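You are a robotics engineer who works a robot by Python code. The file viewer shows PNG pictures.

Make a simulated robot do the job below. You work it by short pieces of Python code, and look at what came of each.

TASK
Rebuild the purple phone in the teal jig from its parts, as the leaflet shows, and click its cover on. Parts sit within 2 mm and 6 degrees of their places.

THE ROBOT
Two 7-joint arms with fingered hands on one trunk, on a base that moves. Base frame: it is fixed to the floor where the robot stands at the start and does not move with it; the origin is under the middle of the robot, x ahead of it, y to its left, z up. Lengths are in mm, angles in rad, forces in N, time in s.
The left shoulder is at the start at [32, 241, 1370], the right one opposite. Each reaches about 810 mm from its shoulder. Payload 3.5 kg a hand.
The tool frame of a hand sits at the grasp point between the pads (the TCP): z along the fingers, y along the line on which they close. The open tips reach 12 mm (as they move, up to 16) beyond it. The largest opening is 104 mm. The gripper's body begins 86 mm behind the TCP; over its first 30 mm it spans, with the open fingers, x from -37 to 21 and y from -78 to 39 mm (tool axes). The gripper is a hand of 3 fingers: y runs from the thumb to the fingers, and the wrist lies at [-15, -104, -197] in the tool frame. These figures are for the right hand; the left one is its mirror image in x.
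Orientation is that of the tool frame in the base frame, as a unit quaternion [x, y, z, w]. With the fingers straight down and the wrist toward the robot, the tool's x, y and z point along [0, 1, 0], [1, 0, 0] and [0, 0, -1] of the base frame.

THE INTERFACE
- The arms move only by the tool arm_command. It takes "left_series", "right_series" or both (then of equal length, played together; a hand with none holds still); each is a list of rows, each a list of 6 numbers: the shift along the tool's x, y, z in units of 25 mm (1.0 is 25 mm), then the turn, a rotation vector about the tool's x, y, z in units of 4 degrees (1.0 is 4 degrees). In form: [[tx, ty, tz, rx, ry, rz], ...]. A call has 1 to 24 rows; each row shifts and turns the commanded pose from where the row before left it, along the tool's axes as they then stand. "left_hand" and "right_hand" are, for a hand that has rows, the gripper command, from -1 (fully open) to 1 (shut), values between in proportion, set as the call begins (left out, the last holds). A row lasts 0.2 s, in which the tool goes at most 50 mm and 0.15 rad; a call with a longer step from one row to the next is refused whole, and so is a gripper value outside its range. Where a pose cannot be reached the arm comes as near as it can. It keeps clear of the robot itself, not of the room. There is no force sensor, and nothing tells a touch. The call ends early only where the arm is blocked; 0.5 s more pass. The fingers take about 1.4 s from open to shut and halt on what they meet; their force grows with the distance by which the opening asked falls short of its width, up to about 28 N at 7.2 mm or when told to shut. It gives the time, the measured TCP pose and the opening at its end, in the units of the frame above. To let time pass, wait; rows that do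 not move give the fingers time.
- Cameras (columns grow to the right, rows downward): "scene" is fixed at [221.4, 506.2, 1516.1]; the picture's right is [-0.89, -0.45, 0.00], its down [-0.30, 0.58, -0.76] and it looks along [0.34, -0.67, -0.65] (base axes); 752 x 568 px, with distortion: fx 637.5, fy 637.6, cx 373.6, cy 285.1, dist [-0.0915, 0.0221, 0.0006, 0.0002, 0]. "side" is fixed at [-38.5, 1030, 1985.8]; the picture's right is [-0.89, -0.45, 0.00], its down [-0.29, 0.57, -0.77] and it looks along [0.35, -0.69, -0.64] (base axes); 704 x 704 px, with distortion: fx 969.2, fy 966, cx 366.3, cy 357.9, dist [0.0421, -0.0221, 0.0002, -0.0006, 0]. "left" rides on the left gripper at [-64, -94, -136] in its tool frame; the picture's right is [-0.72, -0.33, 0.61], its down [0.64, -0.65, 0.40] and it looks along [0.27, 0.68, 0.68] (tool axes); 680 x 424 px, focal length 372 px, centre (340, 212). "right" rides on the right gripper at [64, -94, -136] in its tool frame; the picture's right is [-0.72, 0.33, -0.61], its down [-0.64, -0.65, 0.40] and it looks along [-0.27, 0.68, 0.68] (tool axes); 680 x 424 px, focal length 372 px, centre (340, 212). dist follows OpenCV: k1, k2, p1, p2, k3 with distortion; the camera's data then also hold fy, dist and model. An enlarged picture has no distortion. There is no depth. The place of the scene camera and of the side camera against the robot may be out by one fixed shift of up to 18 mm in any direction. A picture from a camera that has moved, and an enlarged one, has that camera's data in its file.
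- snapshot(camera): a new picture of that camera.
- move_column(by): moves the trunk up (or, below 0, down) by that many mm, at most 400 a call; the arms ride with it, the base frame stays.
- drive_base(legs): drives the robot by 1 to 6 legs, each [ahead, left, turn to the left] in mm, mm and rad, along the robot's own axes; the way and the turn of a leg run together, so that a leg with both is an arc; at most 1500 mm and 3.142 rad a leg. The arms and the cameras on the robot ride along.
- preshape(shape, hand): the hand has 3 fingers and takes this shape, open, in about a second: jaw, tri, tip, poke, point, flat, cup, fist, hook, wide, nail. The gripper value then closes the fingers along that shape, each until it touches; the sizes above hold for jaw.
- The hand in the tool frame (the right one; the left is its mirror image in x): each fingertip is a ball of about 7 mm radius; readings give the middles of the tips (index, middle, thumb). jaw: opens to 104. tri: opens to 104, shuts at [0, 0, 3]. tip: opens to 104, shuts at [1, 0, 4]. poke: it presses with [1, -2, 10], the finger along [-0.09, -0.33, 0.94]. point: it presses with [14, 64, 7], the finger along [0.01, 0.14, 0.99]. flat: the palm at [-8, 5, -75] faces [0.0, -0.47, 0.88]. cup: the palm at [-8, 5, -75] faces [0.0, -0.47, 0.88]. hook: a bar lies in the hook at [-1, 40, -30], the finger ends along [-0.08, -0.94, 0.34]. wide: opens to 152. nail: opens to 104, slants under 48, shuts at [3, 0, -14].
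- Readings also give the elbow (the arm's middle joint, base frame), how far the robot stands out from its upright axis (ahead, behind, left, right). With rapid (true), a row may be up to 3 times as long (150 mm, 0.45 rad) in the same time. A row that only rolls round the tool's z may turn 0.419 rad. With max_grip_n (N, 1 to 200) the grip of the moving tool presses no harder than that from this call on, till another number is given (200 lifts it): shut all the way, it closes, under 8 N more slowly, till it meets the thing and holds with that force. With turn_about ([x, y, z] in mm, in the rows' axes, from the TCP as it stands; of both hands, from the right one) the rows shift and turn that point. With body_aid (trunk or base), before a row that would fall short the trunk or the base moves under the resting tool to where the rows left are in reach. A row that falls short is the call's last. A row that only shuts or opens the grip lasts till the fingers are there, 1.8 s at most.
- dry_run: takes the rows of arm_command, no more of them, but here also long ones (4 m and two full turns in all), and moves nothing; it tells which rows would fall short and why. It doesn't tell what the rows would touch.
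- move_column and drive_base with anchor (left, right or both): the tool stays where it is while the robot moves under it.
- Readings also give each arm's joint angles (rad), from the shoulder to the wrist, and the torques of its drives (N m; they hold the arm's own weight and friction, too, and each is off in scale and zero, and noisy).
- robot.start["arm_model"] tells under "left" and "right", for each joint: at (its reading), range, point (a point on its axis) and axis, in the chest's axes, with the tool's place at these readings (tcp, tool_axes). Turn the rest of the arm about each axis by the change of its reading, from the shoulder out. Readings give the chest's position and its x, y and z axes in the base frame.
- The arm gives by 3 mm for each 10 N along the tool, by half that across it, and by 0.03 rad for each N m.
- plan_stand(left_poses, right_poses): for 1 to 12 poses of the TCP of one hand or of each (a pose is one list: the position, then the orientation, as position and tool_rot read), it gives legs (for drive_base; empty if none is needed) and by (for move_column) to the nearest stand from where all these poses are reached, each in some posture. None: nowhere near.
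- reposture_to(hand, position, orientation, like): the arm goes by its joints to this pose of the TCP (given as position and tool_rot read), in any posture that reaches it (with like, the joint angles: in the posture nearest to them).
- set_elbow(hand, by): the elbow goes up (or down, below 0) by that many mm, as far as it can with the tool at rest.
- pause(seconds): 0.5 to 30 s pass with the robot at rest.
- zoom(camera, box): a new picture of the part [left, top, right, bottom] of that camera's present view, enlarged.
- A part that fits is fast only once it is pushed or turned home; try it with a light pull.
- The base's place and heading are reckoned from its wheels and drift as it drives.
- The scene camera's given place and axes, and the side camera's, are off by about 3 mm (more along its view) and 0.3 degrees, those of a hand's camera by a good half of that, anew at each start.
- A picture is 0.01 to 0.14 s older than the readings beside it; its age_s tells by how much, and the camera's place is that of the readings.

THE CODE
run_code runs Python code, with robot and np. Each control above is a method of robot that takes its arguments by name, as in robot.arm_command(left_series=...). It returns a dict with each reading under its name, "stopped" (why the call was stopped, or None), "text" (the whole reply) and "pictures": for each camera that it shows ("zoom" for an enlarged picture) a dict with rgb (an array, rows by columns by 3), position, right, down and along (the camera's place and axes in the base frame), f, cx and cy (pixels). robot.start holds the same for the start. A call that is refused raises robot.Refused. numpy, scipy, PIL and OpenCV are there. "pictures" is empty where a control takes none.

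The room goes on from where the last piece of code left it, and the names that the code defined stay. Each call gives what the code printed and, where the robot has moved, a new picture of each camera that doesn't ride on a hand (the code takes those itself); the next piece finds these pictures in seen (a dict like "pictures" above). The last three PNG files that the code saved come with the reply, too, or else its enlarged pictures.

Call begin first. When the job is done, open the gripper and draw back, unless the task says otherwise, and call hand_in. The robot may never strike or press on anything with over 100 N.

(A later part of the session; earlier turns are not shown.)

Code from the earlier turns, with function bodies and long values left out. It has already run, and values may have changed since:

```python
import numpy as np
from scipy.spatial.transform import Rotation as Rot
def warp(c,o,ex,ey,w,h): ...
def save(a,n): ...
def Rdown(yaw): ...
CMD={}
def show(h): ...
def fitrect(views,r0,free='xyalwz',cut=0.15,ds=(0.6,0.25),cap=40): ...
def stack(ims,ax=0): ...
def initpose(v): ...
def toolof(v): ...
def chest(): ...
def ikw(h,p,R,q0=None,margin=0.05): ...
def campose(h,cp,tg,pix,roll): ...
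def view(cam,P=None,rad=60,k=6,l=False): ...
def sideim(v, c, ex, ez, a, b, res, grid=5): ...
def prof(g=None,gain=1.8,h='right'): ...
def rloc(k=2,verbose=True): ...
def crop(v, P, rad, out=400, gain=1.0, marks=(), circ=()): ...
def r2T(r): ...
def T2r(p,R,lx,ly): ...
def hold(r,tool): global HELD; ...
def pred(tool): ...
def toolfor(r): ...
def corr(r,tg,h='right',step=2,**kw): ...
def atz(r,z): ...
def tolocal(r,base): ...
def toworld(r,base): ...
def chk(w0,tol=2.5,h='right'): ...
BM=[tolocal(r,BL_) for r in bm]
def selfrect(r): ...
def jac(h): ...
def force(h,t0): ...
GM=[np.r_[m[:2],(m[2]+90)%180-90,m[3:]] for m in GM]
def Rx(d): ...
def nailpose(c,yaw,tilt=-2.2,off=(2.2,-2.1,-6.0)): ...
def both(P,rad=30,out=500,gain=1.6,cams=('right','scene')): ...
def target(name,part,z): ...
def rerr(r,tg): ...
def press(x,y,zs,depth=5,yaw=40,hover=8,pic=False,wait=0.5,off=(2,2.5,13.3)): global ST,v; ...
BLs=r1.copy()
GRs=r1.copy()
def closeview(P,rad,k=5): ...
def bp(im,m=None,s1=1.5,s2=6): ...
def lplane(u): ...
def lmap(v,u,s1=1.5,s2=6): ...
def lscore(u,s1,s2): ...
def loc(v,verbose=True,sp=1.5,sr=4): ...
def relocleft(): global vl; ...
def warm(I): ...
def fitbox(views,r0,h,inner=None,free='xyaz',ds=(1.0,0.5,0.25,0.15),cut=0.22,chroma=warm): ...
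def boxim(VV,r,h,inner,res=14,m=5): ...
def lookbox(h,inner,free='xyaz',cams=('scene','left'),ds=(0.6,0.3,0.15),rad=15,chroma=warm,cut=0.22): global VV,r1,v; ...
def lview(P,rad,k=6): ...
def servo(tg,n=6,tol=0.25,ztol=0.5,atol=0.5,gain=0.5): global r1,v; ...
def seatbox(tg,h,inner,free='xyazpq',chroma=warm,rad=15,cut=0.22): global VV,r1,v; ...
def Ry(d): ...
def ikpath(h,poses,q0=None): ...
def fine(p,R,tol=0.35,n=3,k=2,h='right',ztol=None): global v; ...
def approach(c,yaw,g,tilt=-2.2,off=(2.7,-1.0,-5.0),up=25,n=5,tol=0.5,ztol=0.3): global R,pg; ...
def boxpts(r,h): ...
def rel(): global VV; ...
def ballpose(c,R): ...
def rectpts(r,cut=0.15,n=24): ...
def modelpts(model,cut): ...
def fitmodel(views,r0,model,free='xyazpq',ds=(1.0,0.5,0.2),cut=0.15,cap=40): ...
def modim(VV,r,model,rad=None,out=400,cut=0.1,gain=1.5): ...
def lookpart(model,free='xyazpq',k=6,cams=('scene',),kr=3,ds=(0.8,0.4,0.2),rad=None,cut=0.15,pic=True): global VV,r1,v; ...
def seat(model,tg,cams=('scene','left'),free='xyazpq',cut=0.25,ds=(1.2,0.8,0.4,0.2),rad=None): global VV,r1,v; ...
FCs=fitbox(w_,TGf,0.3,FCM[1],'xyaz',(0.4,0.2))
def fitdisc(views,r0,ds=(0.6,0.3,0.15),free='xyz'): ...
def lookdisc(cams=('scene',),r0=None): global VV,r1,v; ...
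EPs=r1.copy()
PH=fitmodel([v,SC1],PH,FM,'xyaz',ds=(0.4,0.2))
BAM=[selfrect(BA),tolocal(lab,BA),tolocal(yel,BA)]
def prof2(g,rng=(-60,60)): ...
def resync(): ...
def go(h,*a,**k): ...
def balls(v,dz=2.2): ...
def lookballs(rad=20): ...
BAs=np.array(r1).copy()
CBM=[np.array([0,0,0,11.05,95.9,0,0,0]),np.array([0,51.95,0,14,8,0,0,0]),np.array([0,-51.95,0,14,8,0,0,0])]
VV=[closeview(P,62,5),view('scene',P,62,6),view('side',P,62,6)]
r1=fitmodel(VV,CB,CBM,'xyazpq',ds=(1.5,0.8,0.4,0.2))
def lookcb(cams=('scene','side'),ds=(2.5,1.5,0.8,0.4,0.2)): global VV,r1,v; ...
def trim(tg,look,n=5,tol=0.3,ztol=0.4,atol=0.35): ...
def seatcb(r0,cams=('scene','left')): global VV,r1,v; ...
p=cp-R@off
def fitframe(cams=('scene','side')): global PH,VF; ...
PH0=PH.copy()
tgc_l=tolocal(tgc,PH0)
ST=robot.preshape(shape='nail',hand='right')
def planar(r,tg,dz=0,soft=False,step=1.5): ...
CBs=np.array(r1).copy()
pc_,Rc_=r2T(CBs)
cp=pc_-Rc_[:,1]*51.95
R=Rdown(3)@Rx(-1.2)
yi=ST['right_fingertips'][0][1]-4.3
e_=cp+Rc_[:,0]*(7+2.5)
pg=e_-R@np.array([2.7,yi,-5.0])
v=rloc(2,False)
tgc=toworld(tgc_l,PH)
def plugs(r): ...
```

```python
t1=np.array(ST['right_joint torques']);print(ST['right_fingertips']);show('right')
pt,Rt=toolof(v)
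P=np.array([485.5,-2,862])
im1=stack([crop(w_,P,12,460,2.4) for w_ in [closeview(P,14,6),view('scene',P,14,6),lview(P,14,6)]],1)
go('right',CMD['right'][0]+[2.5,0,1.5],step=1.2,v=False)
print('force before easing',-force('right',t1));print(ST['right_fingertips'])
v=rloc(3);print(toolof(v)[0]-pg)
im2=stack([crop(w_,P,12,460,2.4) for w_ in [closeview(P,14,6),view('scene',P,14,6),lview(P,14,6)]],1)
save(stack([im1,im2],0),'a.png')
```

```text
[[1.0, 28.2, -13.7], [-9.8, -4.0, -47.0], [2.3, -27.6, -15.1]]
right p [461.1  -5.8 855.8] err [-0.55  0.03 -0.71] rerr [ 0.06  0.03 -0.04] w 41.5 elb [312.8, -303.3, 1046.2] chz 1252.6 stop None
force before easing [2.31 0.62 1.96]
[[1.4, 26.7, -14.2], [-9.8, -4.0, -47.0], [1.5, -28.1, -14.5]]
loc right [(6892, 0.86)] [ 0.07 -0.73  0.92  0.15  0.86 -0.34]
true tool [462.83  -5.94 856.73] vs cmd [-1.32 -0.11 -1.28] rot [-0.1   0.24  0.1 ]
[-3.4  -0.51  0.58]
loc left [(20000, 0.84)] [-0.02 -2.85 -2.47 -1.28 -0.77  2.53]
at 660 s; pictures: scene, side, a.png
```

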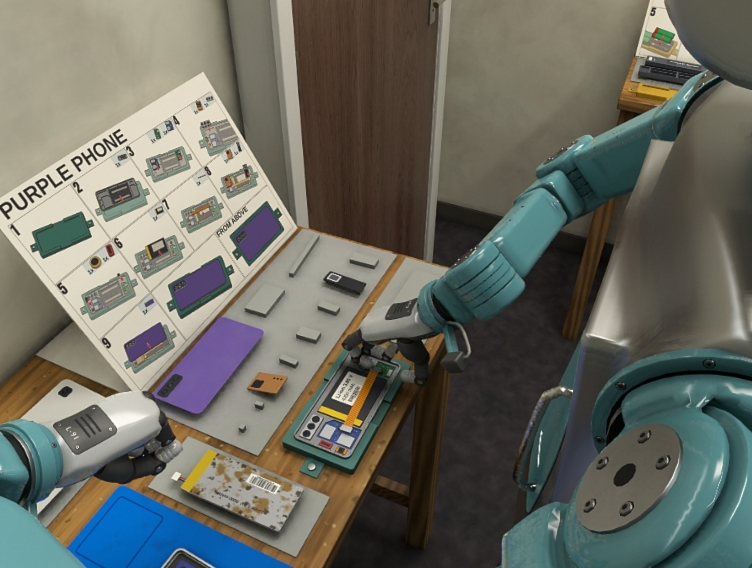

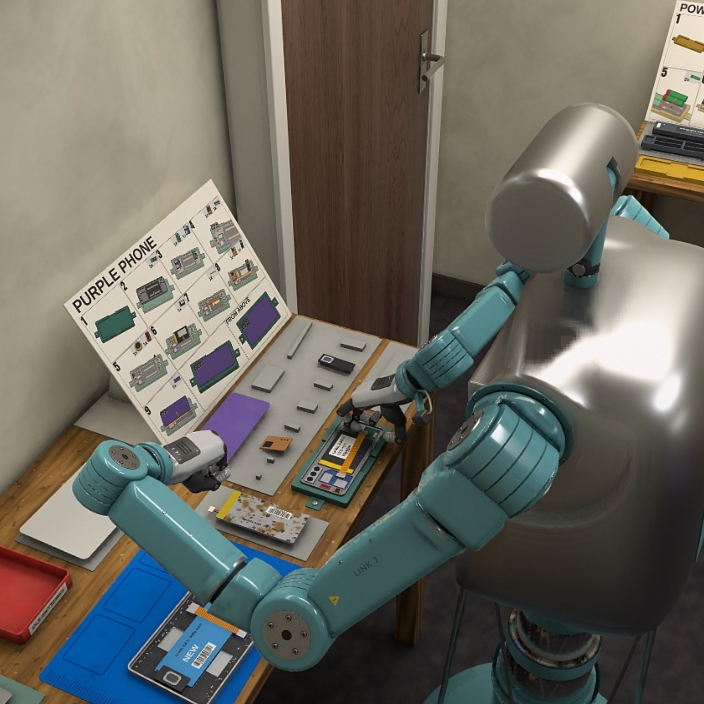

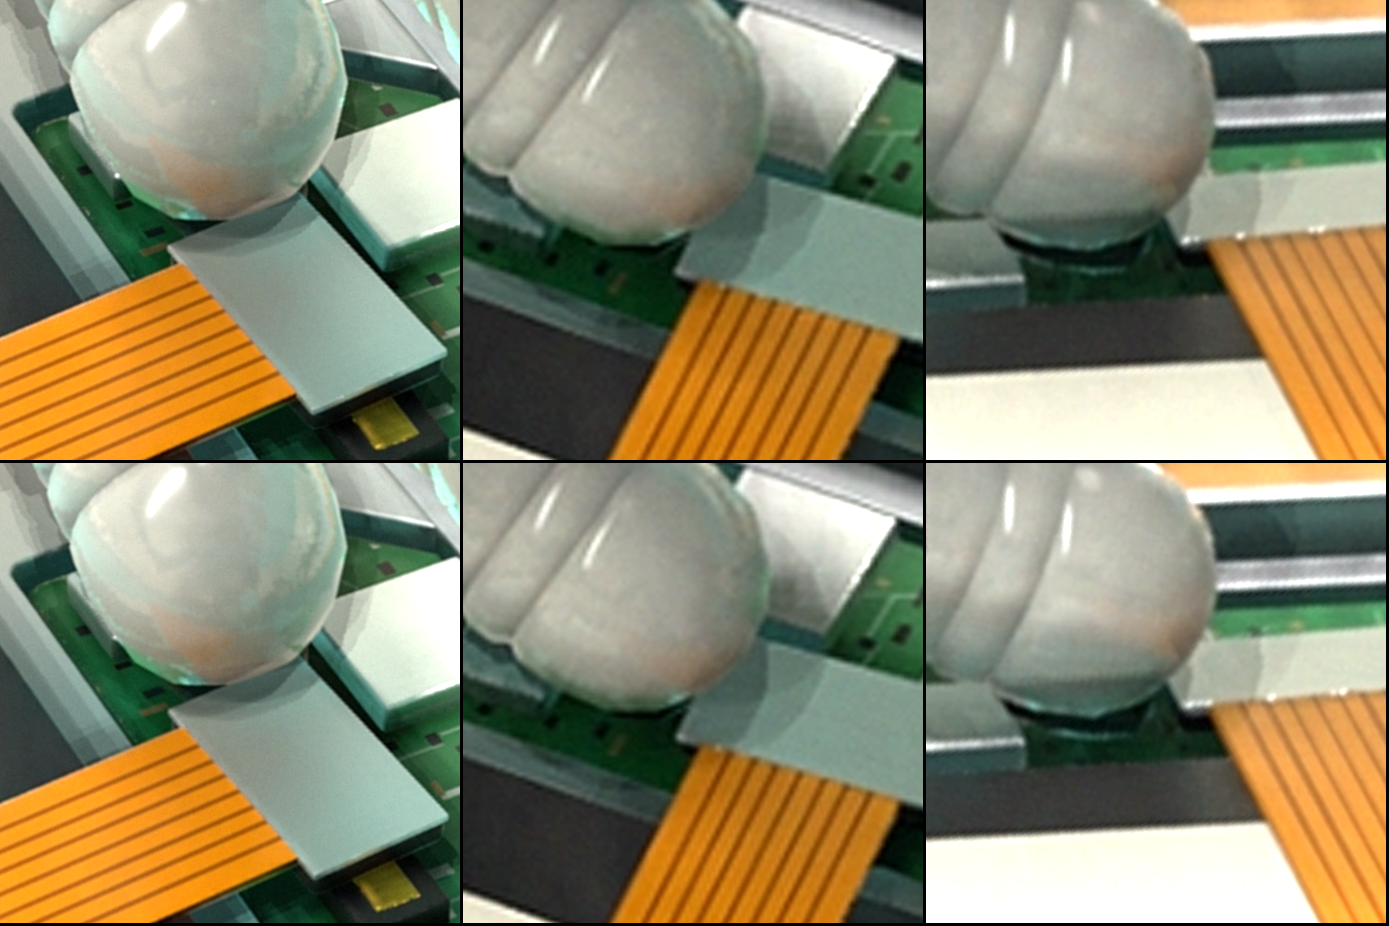

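```python
resync()
go('right',CMD['right'][0]+[3.0,0,1.2],step=1.2,v=False)
v=rloc(2,False);print(toolof(v)[0]-pg,ST['right_fingertips']);t0=np.array(ST['right_joint torques'])
im1=stack([crop(w_,P,12,460,2.4) for w_ in [closeview(P,14,6),view('scene',P,14,6),lview(P,14,6)]],1)
go('right',CMD['right'][0]+[-5.5,0,0],step=1.2,v=False)
seatcb(r1,cams=('scene','left','side'));print(plugs(r1),toolof(v)[0]-pg,force('right',t0),ST['right_fingertips'])
im2=stack([crop(w_,P,12,460,2.4) for w_ in [closeview(P,14,6),view('scene',P,14,6),lview(P,14,6)]],1)
save(stack([im1,im2],0),'a.png')
```

```text
[-1.57 -0.01  1.07] [[1.2, 25.6, -14.2], [-9.8, -4.0, -47.0], [1.5, -28.1, -14.5]]
loc left [(20000, 0.84)] [-0.09 -2.94 -2.47 -1.2  -0.81  2.6 ]
loc right [(7219, 0.85)] [-0.47 -0.87  0.7  -0.09 -0.75  1.04]
true tool [461.29  -5.08 857.98] vs cmd [0.95 0.87 0.05] rot [ 0.07 -0.01  0.08]
loc left [(20000, 0.83)] [-0.16 -2.9  -2.46 -1.1  -0.9   2.66]
tg  [471.78  49.03   2.83  11.05  95.9  863.     0.     0.  ] 
fit [471.73  48.79   7.18  11.05  95.9  863.17   0.27   0.08]
[array([-16.08,  42.96]), array([ -7.86, -60.61])] [-4.95  0.36  1.83] [3.95 1.25 1.08] [[0.5, 28.8, -14.3], [-9.8, -4.0, -47.0], [1.5, -28.1, -14.5]]
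at 662 s; pictures: scene, side, a.png
```

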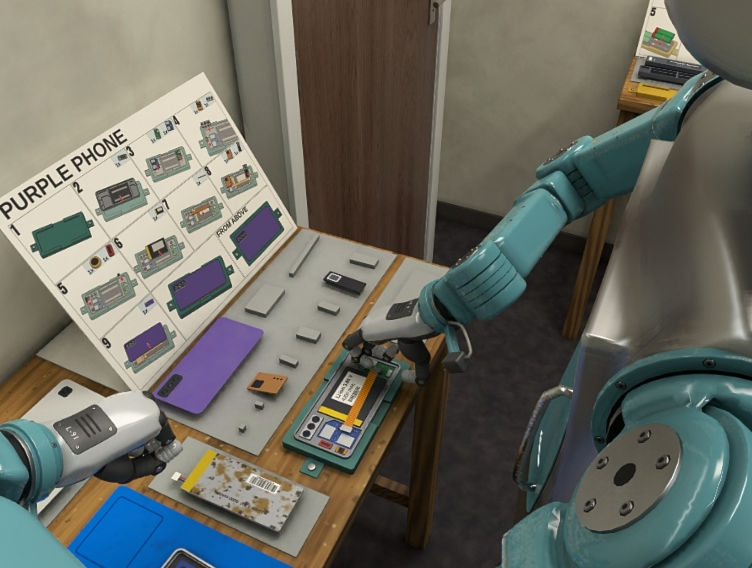

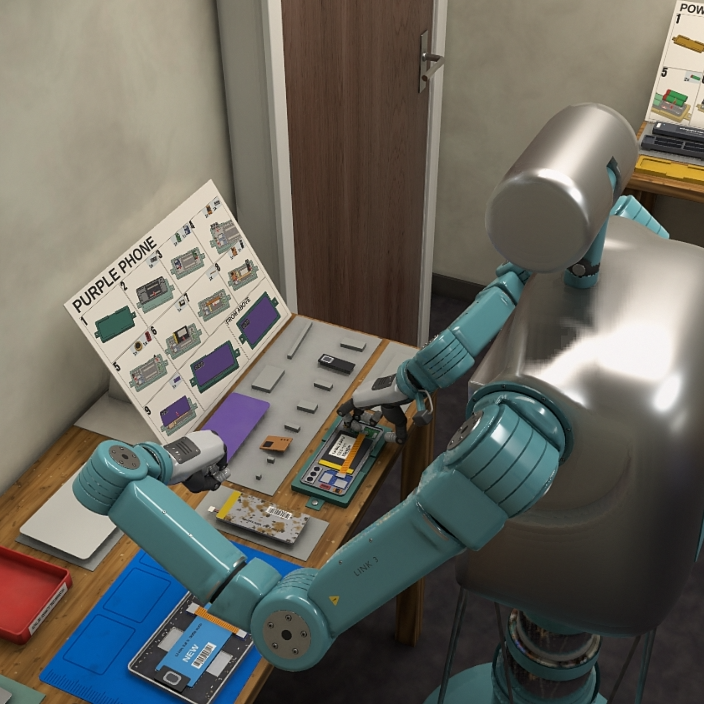

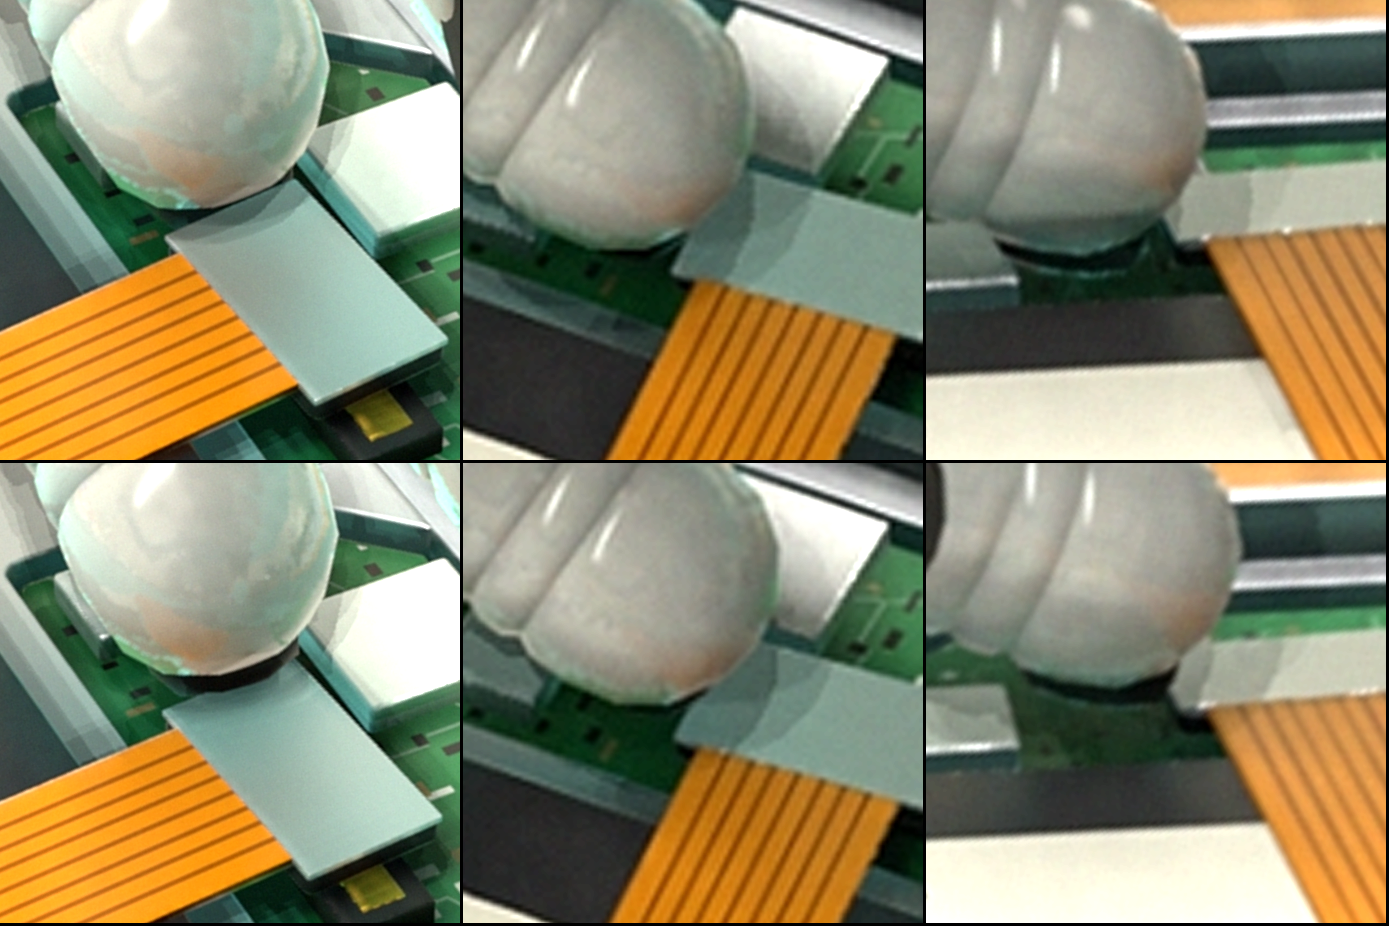

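```python
CBs=np.array(r1).copy()
go('right',CMD['right'][0]+[4,0,1.0],step=1.5,v=False)
go('right',CMD['right'][0]+[0,0,35],step=7,v=False)
go('right',[610,30,915],Rdown(0),step=25,g=0.3)
v=rloc(3);resync()
P=np.array([598,82,860.])
vsh1=closeview(P,35,6);vs=view('scene',P,35,6);vd=view('side',P,35,6)
save(stack([crop(w_,P,32,520,1.6) for w_ in (vsh1,vs,vd)],1),'a.png')
fitframe();print(tolocal(CBs,PH))
P=np.array([PH[0],PH[1],861.])
VA=[view('scene',P,90,6),view('side',P,90,6),lview(P,90,4)]
for nm,r0,m in (('bat',BAs,BAM),('blue',BLs,BM),('green',GRs,GM),('cable',CBs,CBM)):
    r=fitmodel(VA,r0,m,'xyaz',ds=(0.8,0.4,0.2));print(nm,tolocal(r,PH),tolocal(r0,PH0))
```

```text
right p [608.8  30.3 914.4] err [-1.2  0.3 -0.6] rerr [0.   0.16 0.32] w 36.7 elb [387.4, -238.4, 1086.7] chz 1252.5 stop None
loc right [(17273, 0.97), (6000, 0.99)] [-0.64  0.95 -0.72 -0.8   0.41  0.24]
true tool [608.12  31.16 913.69] vs cmd [-1.88  1.16 -1.31] rot [-0.05  0.19  0.34]
frame [483.28  58.25   2.66  76.67 163.65 864.4    0.     0.  ] was [483.29  58.16   2.64  76.67 163.65 864.4    0.     0.  ]
[-11.97  -8.91   4.52  11.05  95.9   -1.23   0.27   0.07]
loc left [(20000, 0.84)] [-0.05 -2.89 -2.48 -0.97 -0.86  2.58]
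bat [-0.26 -9.23  0.13 59.3  83.56 -1.92  0.02 -0.01] [ 0.28 -9.05  0.09 59.3  83.56 -1.92  0.02 -0.01]
blue [-10.37  51.21   0.04  45.72  30.97  -4.87   0.38   0.03] [-11.2   51.7    0.2   45.72  30.97  -4.66   0.38   0.03]
green [ -7.88 -65.54  -0.12  45.62  21.88  -4.88  -0.08   0.09] [ -7.91 -65.01   0.02  45.62  21.88  -4.7   -0.08   0.09]
cable [-11.98  -8.91   4.77  11.05  95.9   -1.19   0.27   0.07] [-12.19  -8.78   4.47  11.05  95.9   -1.23   0.27   0.07]
at 666 s; pictures: scene, side, a.png
```

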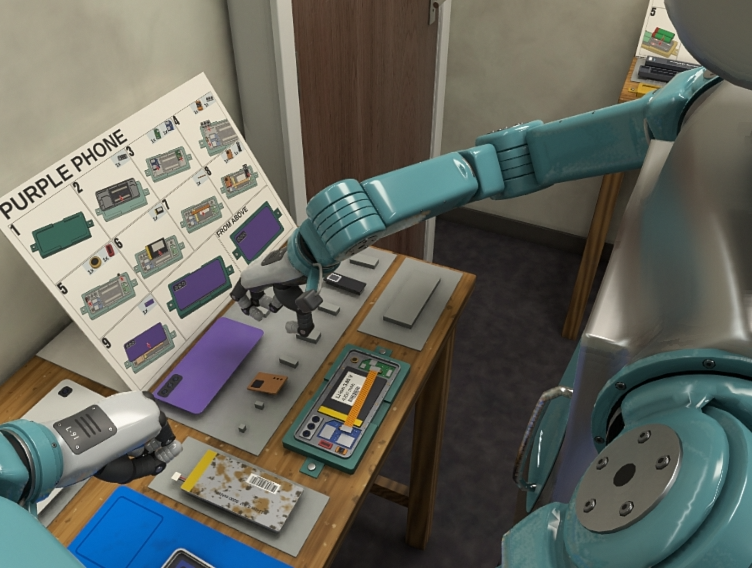

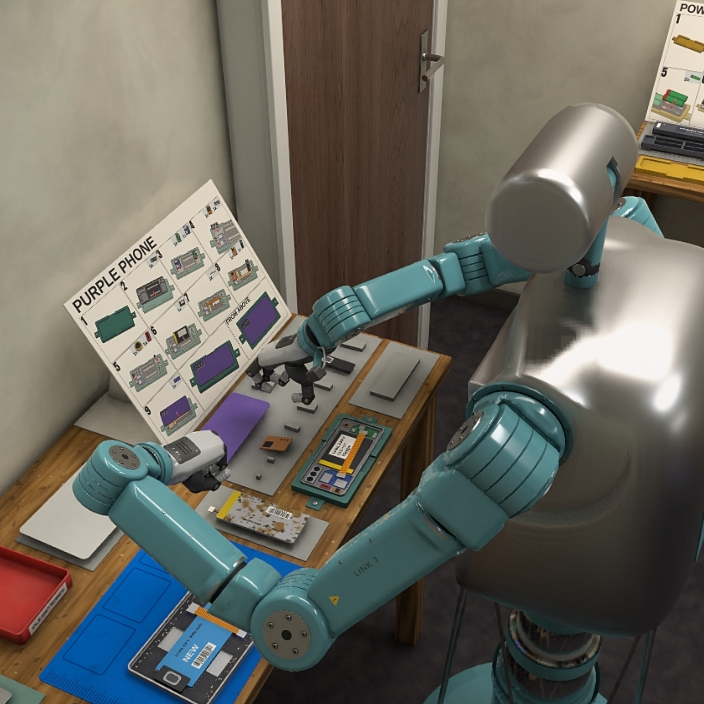

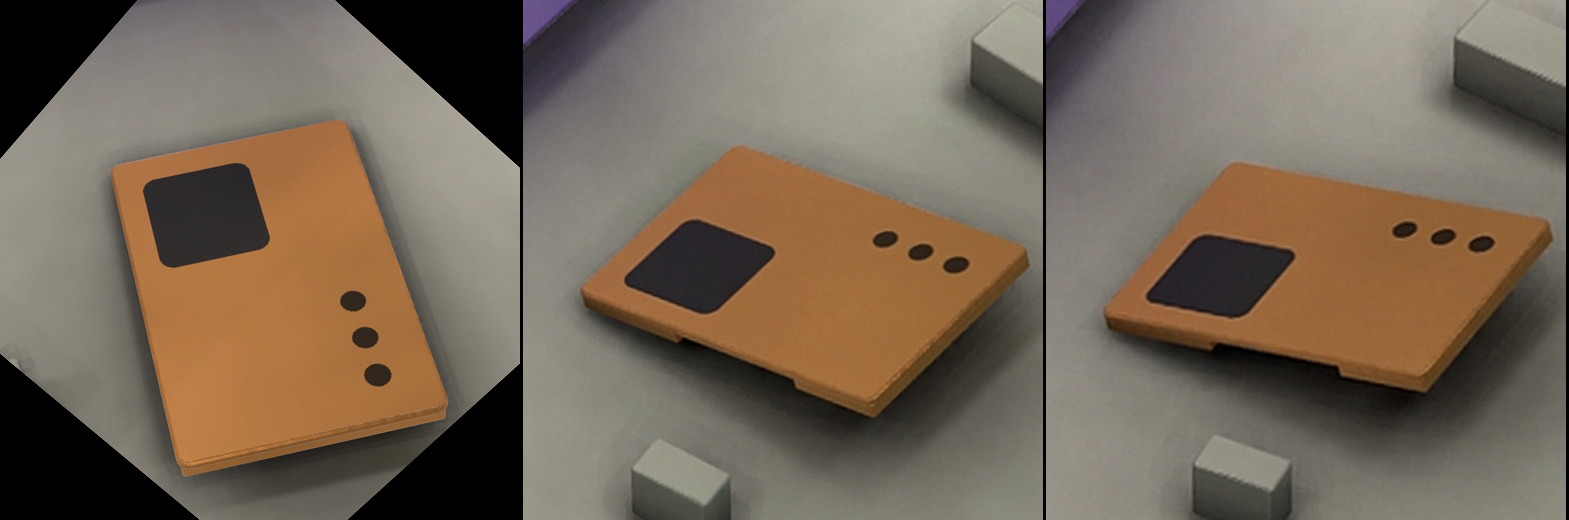

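```python
def uncrop(v,P,rad,out,px):
    P=np.array(P,float);a=P-v['position'];a/=np.linalg.norm(a);r_=np.cross(a,[0,0,1.]);r_/=np.linalg.norm(r_);d=np.cross(a,r_)
    res=out/(2*rad);Q=P+(px[0]/res-rad)*r_+(px[1]/res-rad)*d;e=Q-v['position'];return v['position'],e/np.linalg.norm(e)
def tri(rays):
    A=sum(np.eye(3)-np.outer(d,d) for o,d in rays);b=sum((np.eye(3)-np.outer(d,d))@o for o,d in rays);X=np.linalg.solve(A,b)
    return X,[round(float(np.linalg.norm(np.cross(X-o,d))),2) for o,d in rays]
P=np.array([598,82,860.])
C=[]
for a,b,c in [((111,163),(580-523,292),(1102-1046,315)),((347,119),(737-523,143),(1232-1046,160)),((449,405),(1029-523,249),(1552-1046,222)),((182,468),(874-523,405),(1425-1046,378))]:
    X,e=tri([uncrop(vsh1,P,32,520,a),uncrop(vs,P,32,520,b),uncrop(vd,P,32,520,c)]);print(X,e);C.append(X)
C=np.array(C);ex_=(C[0]+C[1]-C[2]-C[3])/2;ey_=(C[0]+C[3]-C[1]-C[2])/2;print(np.linalg.norm(ex_),np.linalg.norm(ey_),ex_,ey_)
Rm=np.c_[ex_/np.linalg.norm(ex_),ey_/np.linalg.norm(ey_)];Rm=np.c_[Rm,np.cross(Rm[:,0],Rm[:,1])];Rm=Rot.from_matrix(Rm).as_matrix()
SH=T2r(C.mean(0),Rm,np.linalg.norm(ex_),np.linalg.norm(ey_));print(SH)
VS=[vsh1,vs,vd]
def rectview(w_,r,rx,ry,res=12):
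    p,R_=r2T(r);return warp(w_,p+R_[:,0]*rx+R_[:,1]*ry,-R_[:,1]/res,-R_[:,0]/res,int(2*ry*res),int(2*rx*res))
save(stack([rectview(w_,SH,27,20) for w_ in VS],1),'a.png')
```

```text
[617.54  98.26 853.21] [0.53, 0.3, 0.24]
[619.54  66.6  853.09] [0.12, 0.05, 0.12]
[573.71  64.09 865.36] [0.1, 0.06, 0.06]
[571.42  95.48 865.37] [0.16, 0.15, 0.04]
47.641465363006446 31.602169294508634 [ 45.97   2.65 -12.21] [-2.14 31.53  0.07]
[595.55  81.11   3.6   47.64  31.6  859.26  -0.89  14.83]
at 666 s; pictures: a.png
```

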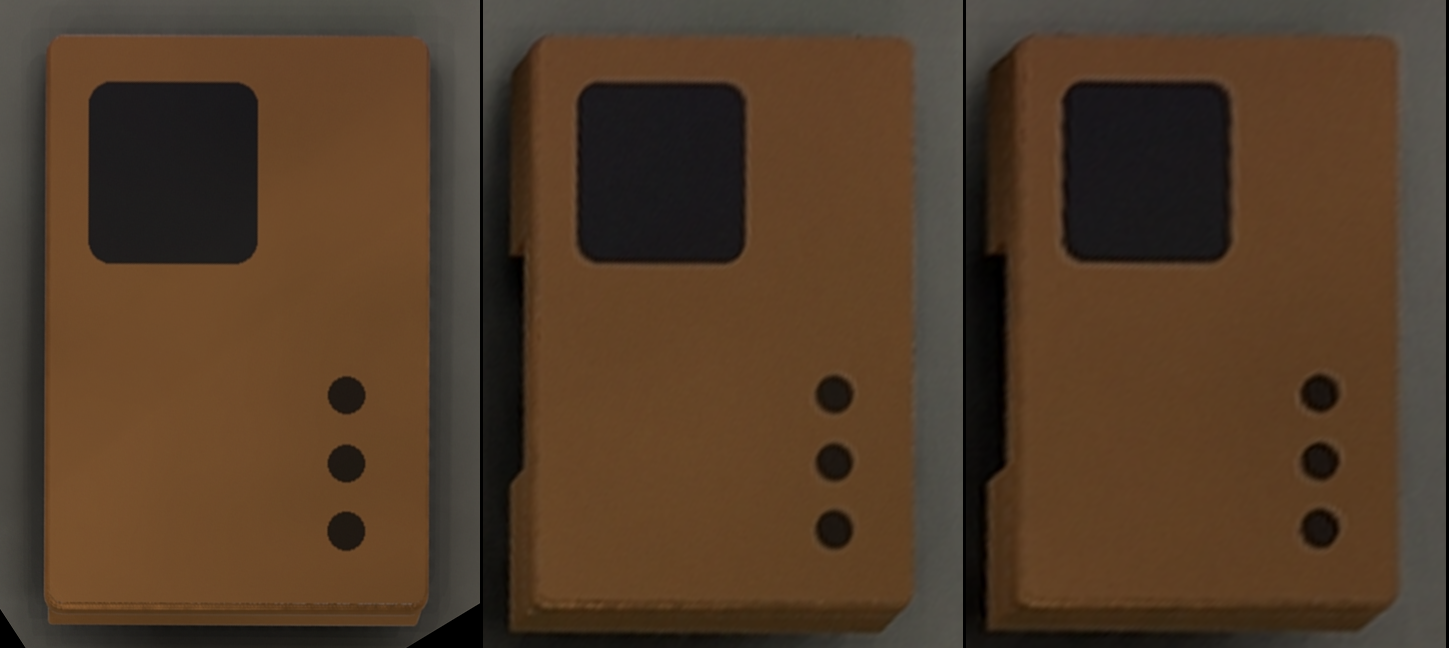

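```python
go('right',[500,50,920],Rdown(15),step=25,v=False)
ST=robot.preshape(shape='poke',hand='right')
def touch(cp,yaw=15,depth=1.3,off=(2,2.5,13.3)):
    global v,t0,R,p
    R=Rdown(yaw);p=np.array(cp)-R@np.array(off)
    go('right',p+[0,0,22],R,step=20,v=False)
    go('right',p+[0,0,8],step=6,v=False)
    v=rloc(2,False);resync()
    go('right',p+[0,0,3],R,step=3,v=False)
    fine(p+[0,0,2.5],R,n=2,tol=0.8,ztol=0.5)
    t0=np.array(ST['right_joint torques'])
    go('right',CMD['right'][0]+[0,0,-2.5-depth],step=1.3,v=False)
    v=rloc(2,False);print('touch',toolof(v)[0]-p,force('right',t0),ST['right_fingertips'][0])
def state(names=('bat','blue','green','cable'),cams=('scene','side','left')):
    global VA
    fitframe()
    P=np.array([PH[0],PH[1],861.])
    VA=[lview(P,90,4) if c=='left' else view(c,P,90,6) for c in cams];out={}
    for nm,r0,m in (('bat',BAs,BAM),('blue',BLs,BM),('green',GRs,GM),('cable',CBs,CBM)):
        if nm in names:
            r=fitmodel(VA,r0,m,'xya',ds=(2,1.2,0.8,0.4,0.2) if nm=='cable' else (0.8,0.4,0.2));print(nm,tolocal(r,PH)[:3]);out[nm]=r
    return out
CBs[5:]=[863.1,0,0]
touch([CBs[0],CBs[1],863.1])
s0=state()
go('right',CMD['right'][0]+[-0.6,5,0],step=1.2,v=False)
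v=rloc(2,False);print(toolof(v)[0]-p,force('right',t0),ST['right_fingertips'][0])
s1=state()
both(r2T(CBs)[0],62,500,cams=('scene','left'))
```

```text
fine err [ 0.33  0.34 -0.27] [-0.13 -0.41 -0.18]
touch [ 0.16 -0.19 -0.15] [-1.16 -2.51  2.58] [2.2, -0.2, 3.1]
frame [483.29  58.28   2.65  76.67 163.65 864.4    0.     0.  ] was [483.28  58.25   2.66  76.67 163.65 864.4    0.     0.  ]
loc left [(20000, 0.82)] [-0.18 -2.82 -2.6  -3.16  1.57  4.09]
bat [-0.25 -9.27  0.17]
blue [-10.42  51.36   0.09]
green [ -7.85 -65.35  -0.09]
cable [-11.95  -9.07   4.77]
[-1.03  4.29 -0.16] [-0.59 -1.67  0.87] [3.7, 0.1, 2.8]
frame [483.28  58.28   2.63  76.67 163.65 864.4    0.     0.  ] was [483.29  58.28   2.65  76.67 163.65 864.4    0.     0.  ]
loc left [(20000, 0.83)] [-0.06 -2.86 -2.66 -3.07  1.63  3.9 ]
bat [-0.23 -9.25  0.21]
blue [-10.42  51.38   0.09]
green [ -7.83 -64.88  -0.67]
cable [-11.95  -9.04   4.78]
at 674 s; pictures: scene, side, a.png
```

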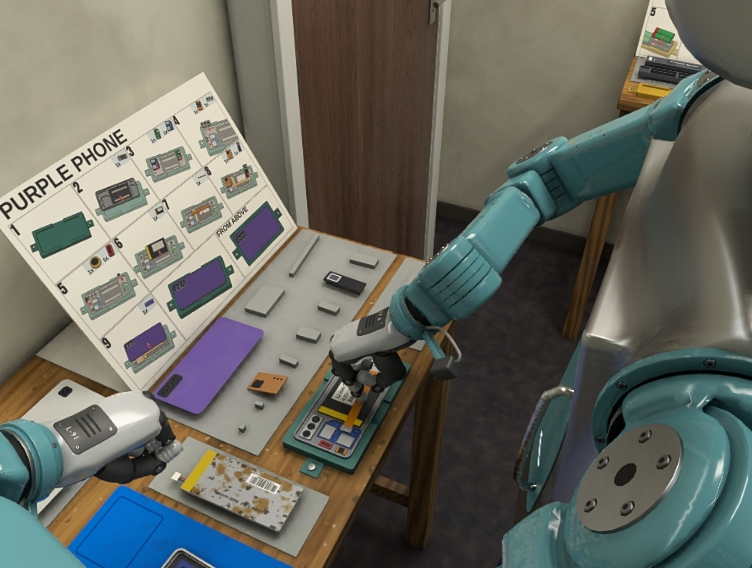

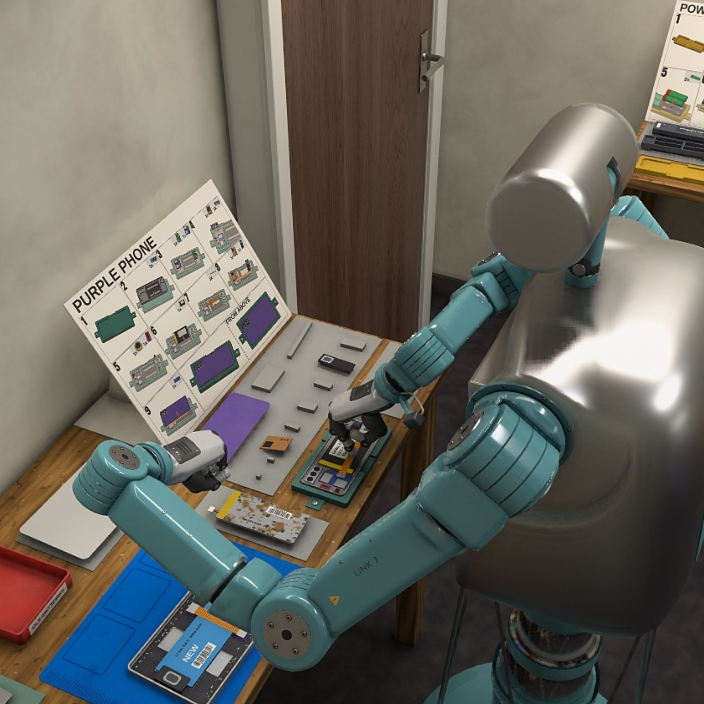

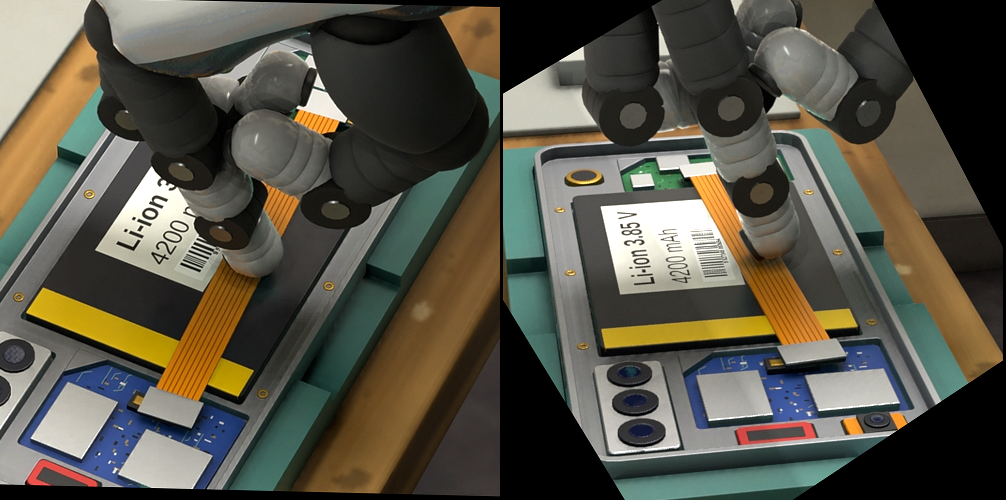

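```python
go('right',CMD['right'][0]+[0,0,6],step=3,v=False)
go('right',CMD['right'][0]+[20,0,45],step=15,v=False)
ST=robot.preshape(shape='nail',hand='right')
SHM=[np.array([0,0,0,47.6,31.8,0,0,0]),np.array([12.6,5.6,0,15.1,14.1,0,0,0])]+[(x,-8.9,0,1.55) for x in (-5.9,-11.6,-17.25)]
SH[3:5]=[47.6,31.8]
SH=fitmodel(VS,SH,SHM[1:],'xyazpq',ds=(0.6,0.3,0.15));print(SH)
o=fitrect(VS[:1],SH,'xylw',ds=(0.4,0.2));print(o)
save(modim(VS,SH,SHM),'a.png')
p_,R_=r2T(SH)
Rg=R_@Rdown(90)@Rx(-2.2);pg=p_+R_@np.array([13,0,-1.5])-Rg@np.array([2.7,-1,-5]);print(pg,Rg)
ikpath('right',[([560,70,925],Rdown(60)),(pg+[0,0,40],Rg),(pg,Rg)])
```

```text
[595.27  81.22   3.32  47.6   31.8  859.96  -1.09  15.06]
[595.39  81.46   3.32  47.85  31.9  859.96  -1.09  15.06]
[608.66  83.16 849.63] [[-0.96 -0.05 -0.26]
 [-0.06  1.    0.02]
 [ 0.26  0.03 -0.96]]
[560.  70. 925.] True True [ 1.17  0.52 -1.37  1.77  1.03 -0.96  0.19] elbow [ 396.09 -278.55 1126.42] wrist [ 520.78  -28.   1122.23]
[608.66  83.16 889.63] True True [ 1.26  0.04 -1.28  0.56  1.87 -1.32 -1.19] elbow [ 431.51 -135.01 1139.87] wrist [ 679.57  -24.16 1072.63]
[608.66  83.16 849.63] False False [ 1.24 -0.13 -1.27  0.2   1.89 -1.33 -1.42] elbow [ 423.4   -86.31 1138.08] wrist [ 675.88  -24.95 1034.01]
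at 677 s; pictures: scene, side, a.png
```

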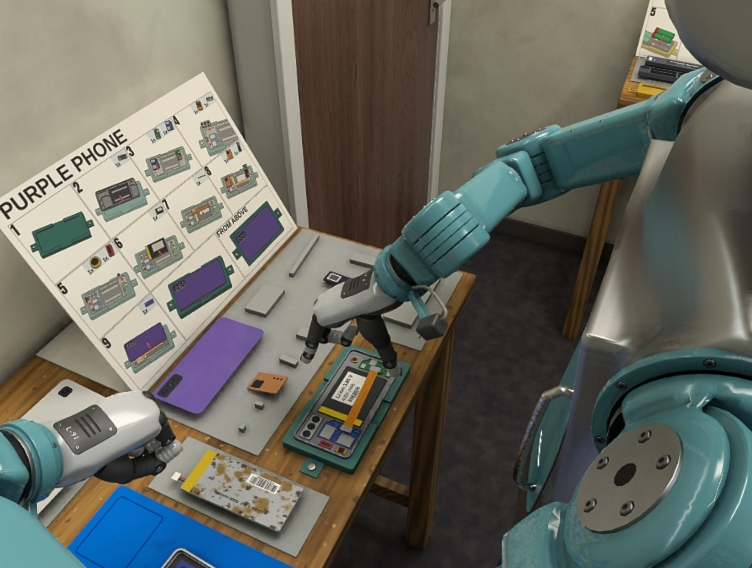

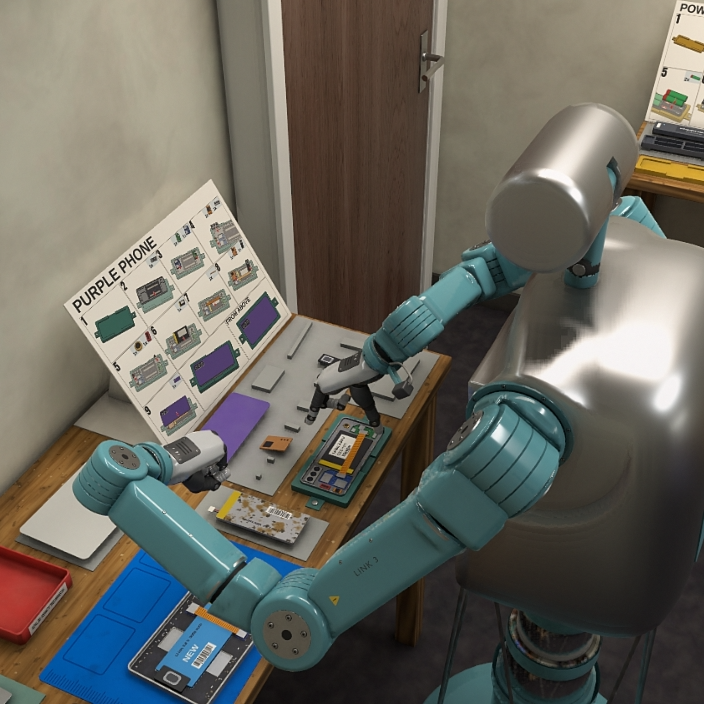

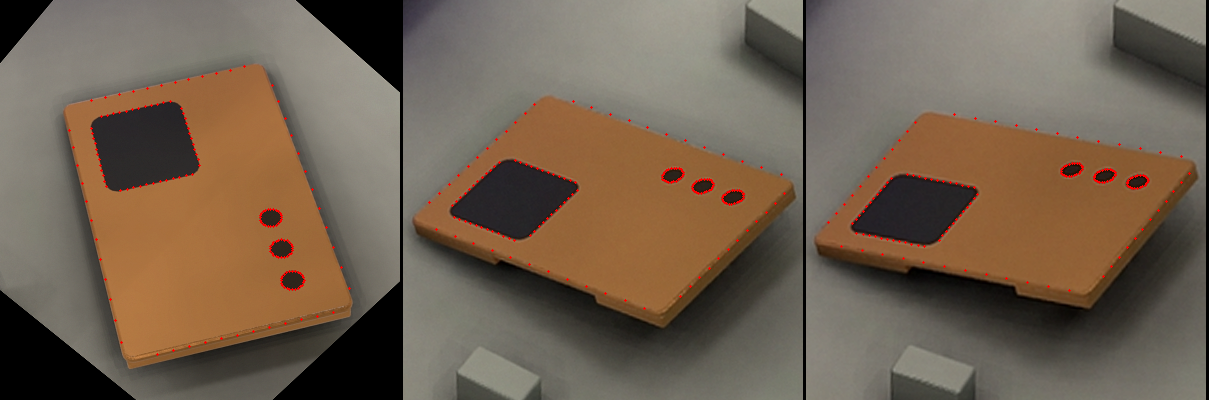

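```python
SH=fitrect(VS,SH,'xyalwzpq',ds=(0.4,0.2));print(SH)
sq=fitrect(VS,T2r(r2T(SH)[0]+r2T(SH)[1]@[12.6,5.6,0],r2T(SH)[1],15.1,14.1),'xyalwz',ds=(0.4,0.2));print(sq, r2T(SH)[1].T@(r2T(sq)[0]-r2T(SH)[0]))
for x in (-5.9,-11.6,-17.25):
    c=fitmodel(VS,T2r(r2T(SH)[0]+r2T(SH)[1]@[x,-8.9,0],r2T(SH)[1],3,3),[(0,0,0,1.55)],'xyz',ds=(0.4,0.2));print(r2T(SH)[1].T@(r2T(c)[0]-r2T(SH)[0]))
p_,R_=r2T(SH)
for tl in (0,-5,-8):
    Rg=R_@Ry(tl)@Rdown(90)@Rx(-2.2);pg=p_+R_@np.array([-17.5,0,-1.5])-Rg@np.array([2.7,-1,-5]);print(tl,pg)
    ikpath('right',[([560,70,925],Rdown(60)),(pg+[0,0,40],Rg),(pg,Rg)])
save(stack([rectview(w_,SH,27,20) for w_ in VS],1),'a.png')
```

```text
[595.69  81.43   3.45  47.63  31.99 859.21  -1.76  14.66]
[607.02  87.52   3.16  15.05  13.97 856.76  -1.76  14.66] [11.91  5.41  0.68]
[-6.49 -9.08  0.5 ]
[-12.2   -9.08   0.59]
[-17.8   -9.08   0.59]
0 [579.69  81.59 856.71]
[560.  70. 925.] True True [ 1.17  0.52 -1.37  1.77  1.03 -0.96  0.19] elbow [ 396.09 -278.55 1126.42] wrist [ 520.78  -28.   1122.23]
[579.69  81.59 896.71] True True [ 1.22  0.2  -1.31  0.94  1.83 -1.25 -0.99] elbow [ 425.66 -184.26 1128.8 ] wrist [ 649.83  -23.49 1081.44]
[579.69  81.59 856.71] True True [ 1.17  0.14 -1.32  0.79  1.83 -1.22 -1.1 ] elbow [ 420.18 -165.68 1114.06] wrist [ 649.97  -23.38 1041.3 ]
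-5 [580.16  81.62 856.85]
[560.  70. 925.] True True [ 1.17  0.52 -1.37  1.77  1.03 -0.96  0.19] elbow [ 396.09 -278.55 1126.42] wrist [ 520.78  -28.   1122.23]
[580.16  81.62 896.85] True True [ 1.21  0.26 -1.33  1.08  1.77 -1.17 -0.95] elbow [ 422.13 -202.38 1126.93] wrist [ 634.26  -24.34 1086.35]
[580.16  81.62 856.85] True True [ 1.16  0.21 -1.33  0.96  1.77 -1.13 -1.05] elbow [ 416.43 -187.76 1110.63] wrist [ 634.32  -24.28 1046.28]
-8 [580.44  81.64 856.95]
[560.  70. 925.] True True [ 1.17  0.52 -1.37  1.77  1.03 -0.96  0.19] elbow [ 396.09 -278.55 1126.42] wrist [ 520.78  -28.   1122.23]
[580.44  81.64 896.95] True True [ 1.21  0.29 -1.35  1.15  1.75 -1.11 -0.93] elbow [ 420.43 -212.33 1127.6 ] wrist [ 624.67  -24.94 1088.72]
[580.44  81.64 856.95] True True [ 1.16  0.25 -1.36  1.04  1.74 -1.08 -1.02] elbow [ 414.62 -199.09 1110.48] wrist [ 624.74  -24.84 1048.61]
at 677 s; pictures: a.png
```

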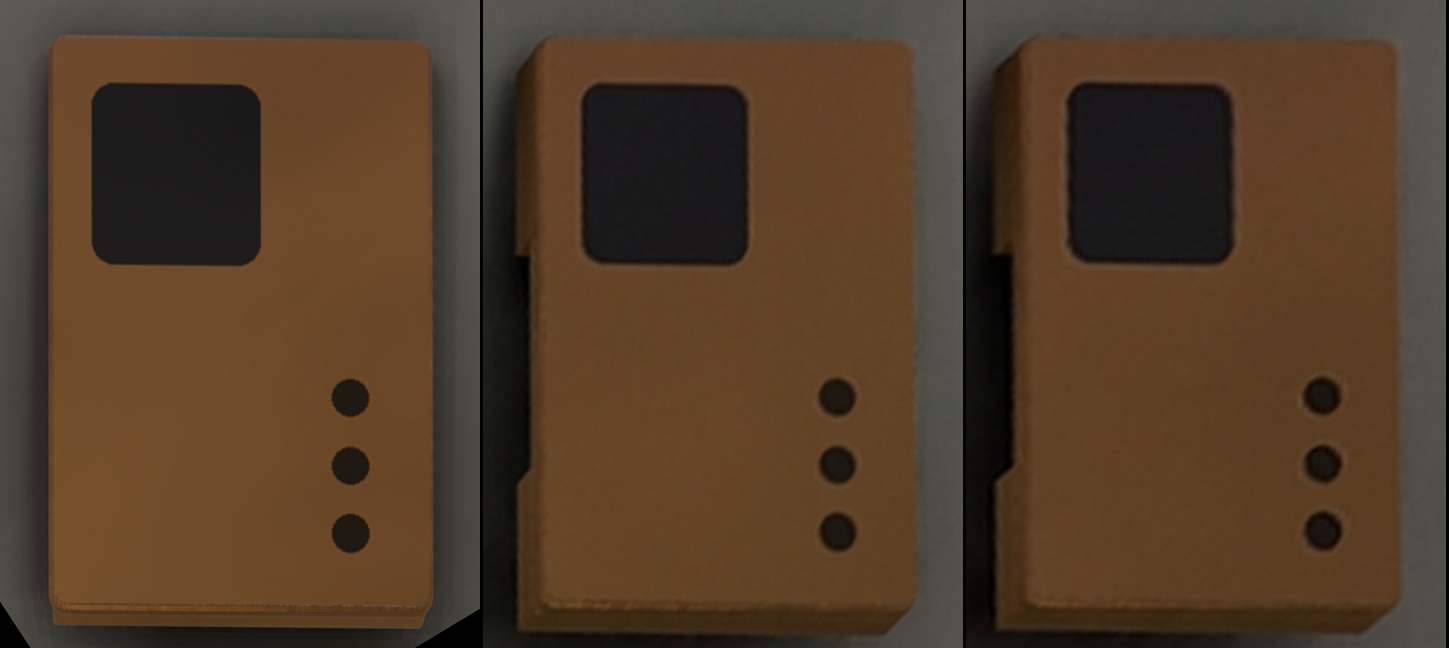

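```python
SH=np.array([595.39,81.46,3.32,47.8,31.9,859.9,-1.09,15.06])
SHM=[np.array([0,0,-0.15,47.8,31.9,-0.15,0,0])*[1,1,0,1,1,1,1,1],np.array([12.45,5.37,0,15.05,14.0,0,0,0])]+[(x,-9.13,0,1.55) for x in (-6.05,-11.75,-17.4)]
SH=fitmodel(VS,SH,SHM[1:],'xyazpq',ds=(0.3,0.15));print(SH,FCs,EPs)
p_,R_=r2T(SH)
Rg=R_@Rdown(90)@Rx(-2.2);pg=p_+R_@np.array([-17.0,0,-1.9])-Rg@np.array([2.7,-1,-5]);print(pg)
go('right',[560,70,925],Rdown(60),step=25,g=0.36,max_grip_n=5,v=False)
go('right',pg+[0,0,35],Rg,step=15,v=False)
go('right',pg+[0,0,9],Rg,step=8,v=False)
fine(pg+[0,0,8],Rg,n=3,tol=0.6)
show('right')
both(p_,35,600,cams=('right','scene'))
```

```text
[595.4   81.46   3.35  47.8   31.9  859.92  -1.34  14.9 ] [456.14 129.66   3.92  12.8    7.9  861.21   0.     0.  ] [477.12 130.36   1.67  15.83   7.85 861.2    0.     0.  ]
[579.77  81.7  856.97]
fine err [-0.96  0.06  1.08] [-0.23 -0.32 -0.02]
fine err [-0.21 -0.24 -0.34] [-0.17 -0.24 -0.02]
right p [579.9  82.1 865.4] err [ 0.68  0.37 -1.25] rerr [0.21 0.19 0.04] w 33.1 elb [421.3, -167.5, 1108.0] chz 1253.0 stop None
at 683 s; pictures: scene, side, a.png
```

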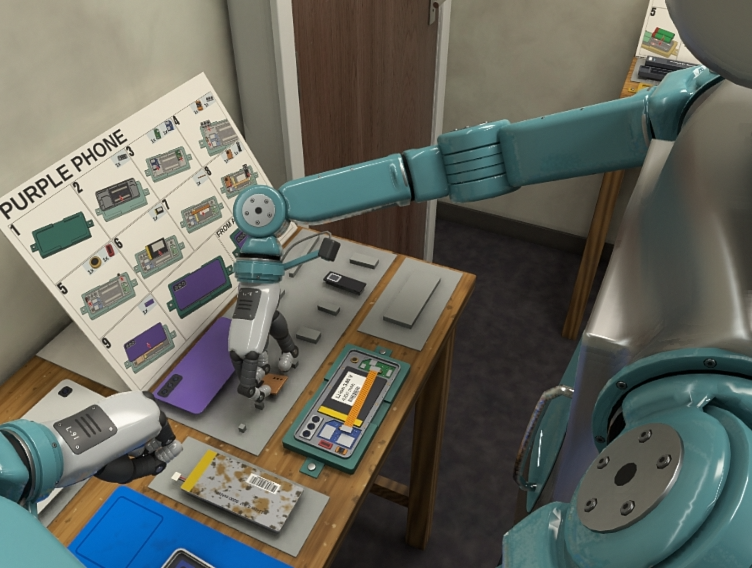

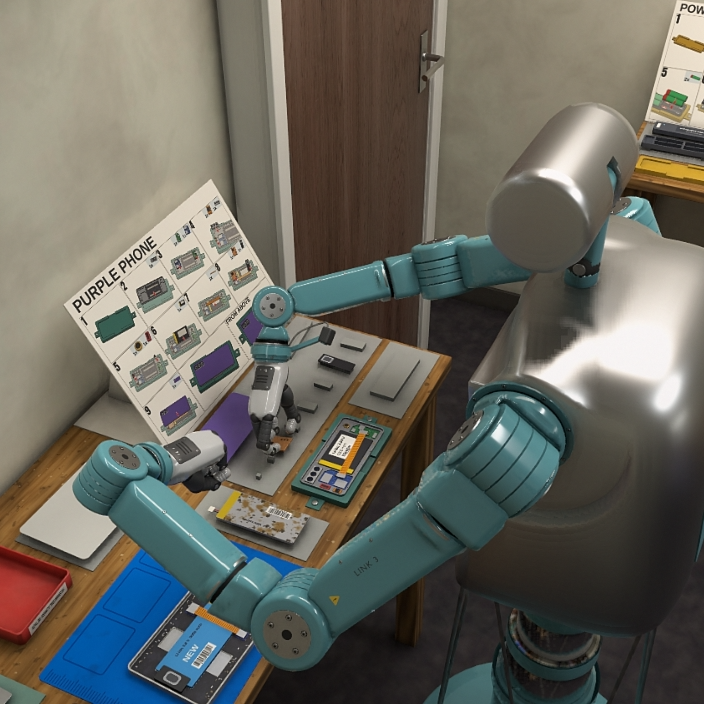

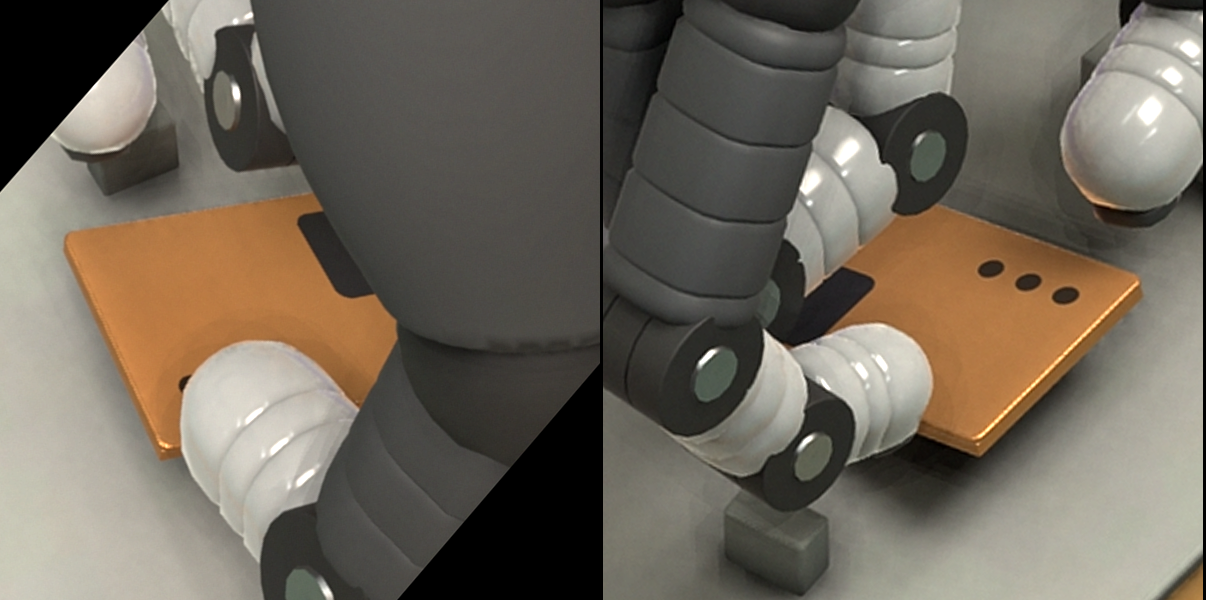

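```python
go('right',CMD['right'][0]+[0,0,-7.5],step=2,v=False)
fine(pg,Rg,n=4,tol=0.6,ztol=0.3)
print(ST['right_fingertips'])
go('right',g=0.65,nmin=5,max_grip_n=5);print(ST['right_fingertips'])
v=rloc(3)
def looksh(r0,cams=('scene','side'),ds=(2,1.2,0.6,0.3,0.15),model=None,rad=32):
    global VV,r1
    model=model or SHM
    P=r2T(r0)[0]
    VV=[closeview(P,rad+3,5)]+[lview(P,rad+3,6) if c=='left' else view(c,P,rad+3,6) for c in cams]
    r1=fitmodel(VV,r0,model,'xyazpq',ds=ds);print('from',r0,'\nfit ',r1)
    save(modim(VV,r1,model,rad),'a.png')
looksh(SH);hold(r1,toolof(v))
```

```text
fine err [-0.31 -0.47 -1.75] [-0.21 -0.26  0.01]
fine err [-0.4  -0.29  0.03] [-0.13 -0.19  0.03]
[[2.0, 23.5, -14.4], [-8.4, -3.4, -46.3], [2.3, -24.7, -14.9]]
right p [579.2  82.1 857.7] err [ 0.16  0.63 -0.1 ] rerr [0.21 0.19 0.04] w 25.8 elb [418.9, -162.3, 1108.7] chz 1253.0 stop None
[[1.8, 19.2, -12.5], [-8.7, -2.8, -55.5], [2.1, -22.9, -15.9]]
loc right [(20000, 0.9)] [ 0.91  0.26 -0.44 -1.51  0.63 -0.62]
true tool [580.08  82.13 857.09] vs cmd [ 1.04  0.65 -0.71] rot [0.13 0.23 0.  ]
from [595.4   81.46   3.35  47.8   31.9  859.92  -1.34  14.9 ] 
fit  [595.06  81.97   0.76  47.8   31.9  862.01  -1.79   5.49]
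held at [-13.14  -0.74  -8.68]
at 686 s; pictures: scene, side, a.png
```

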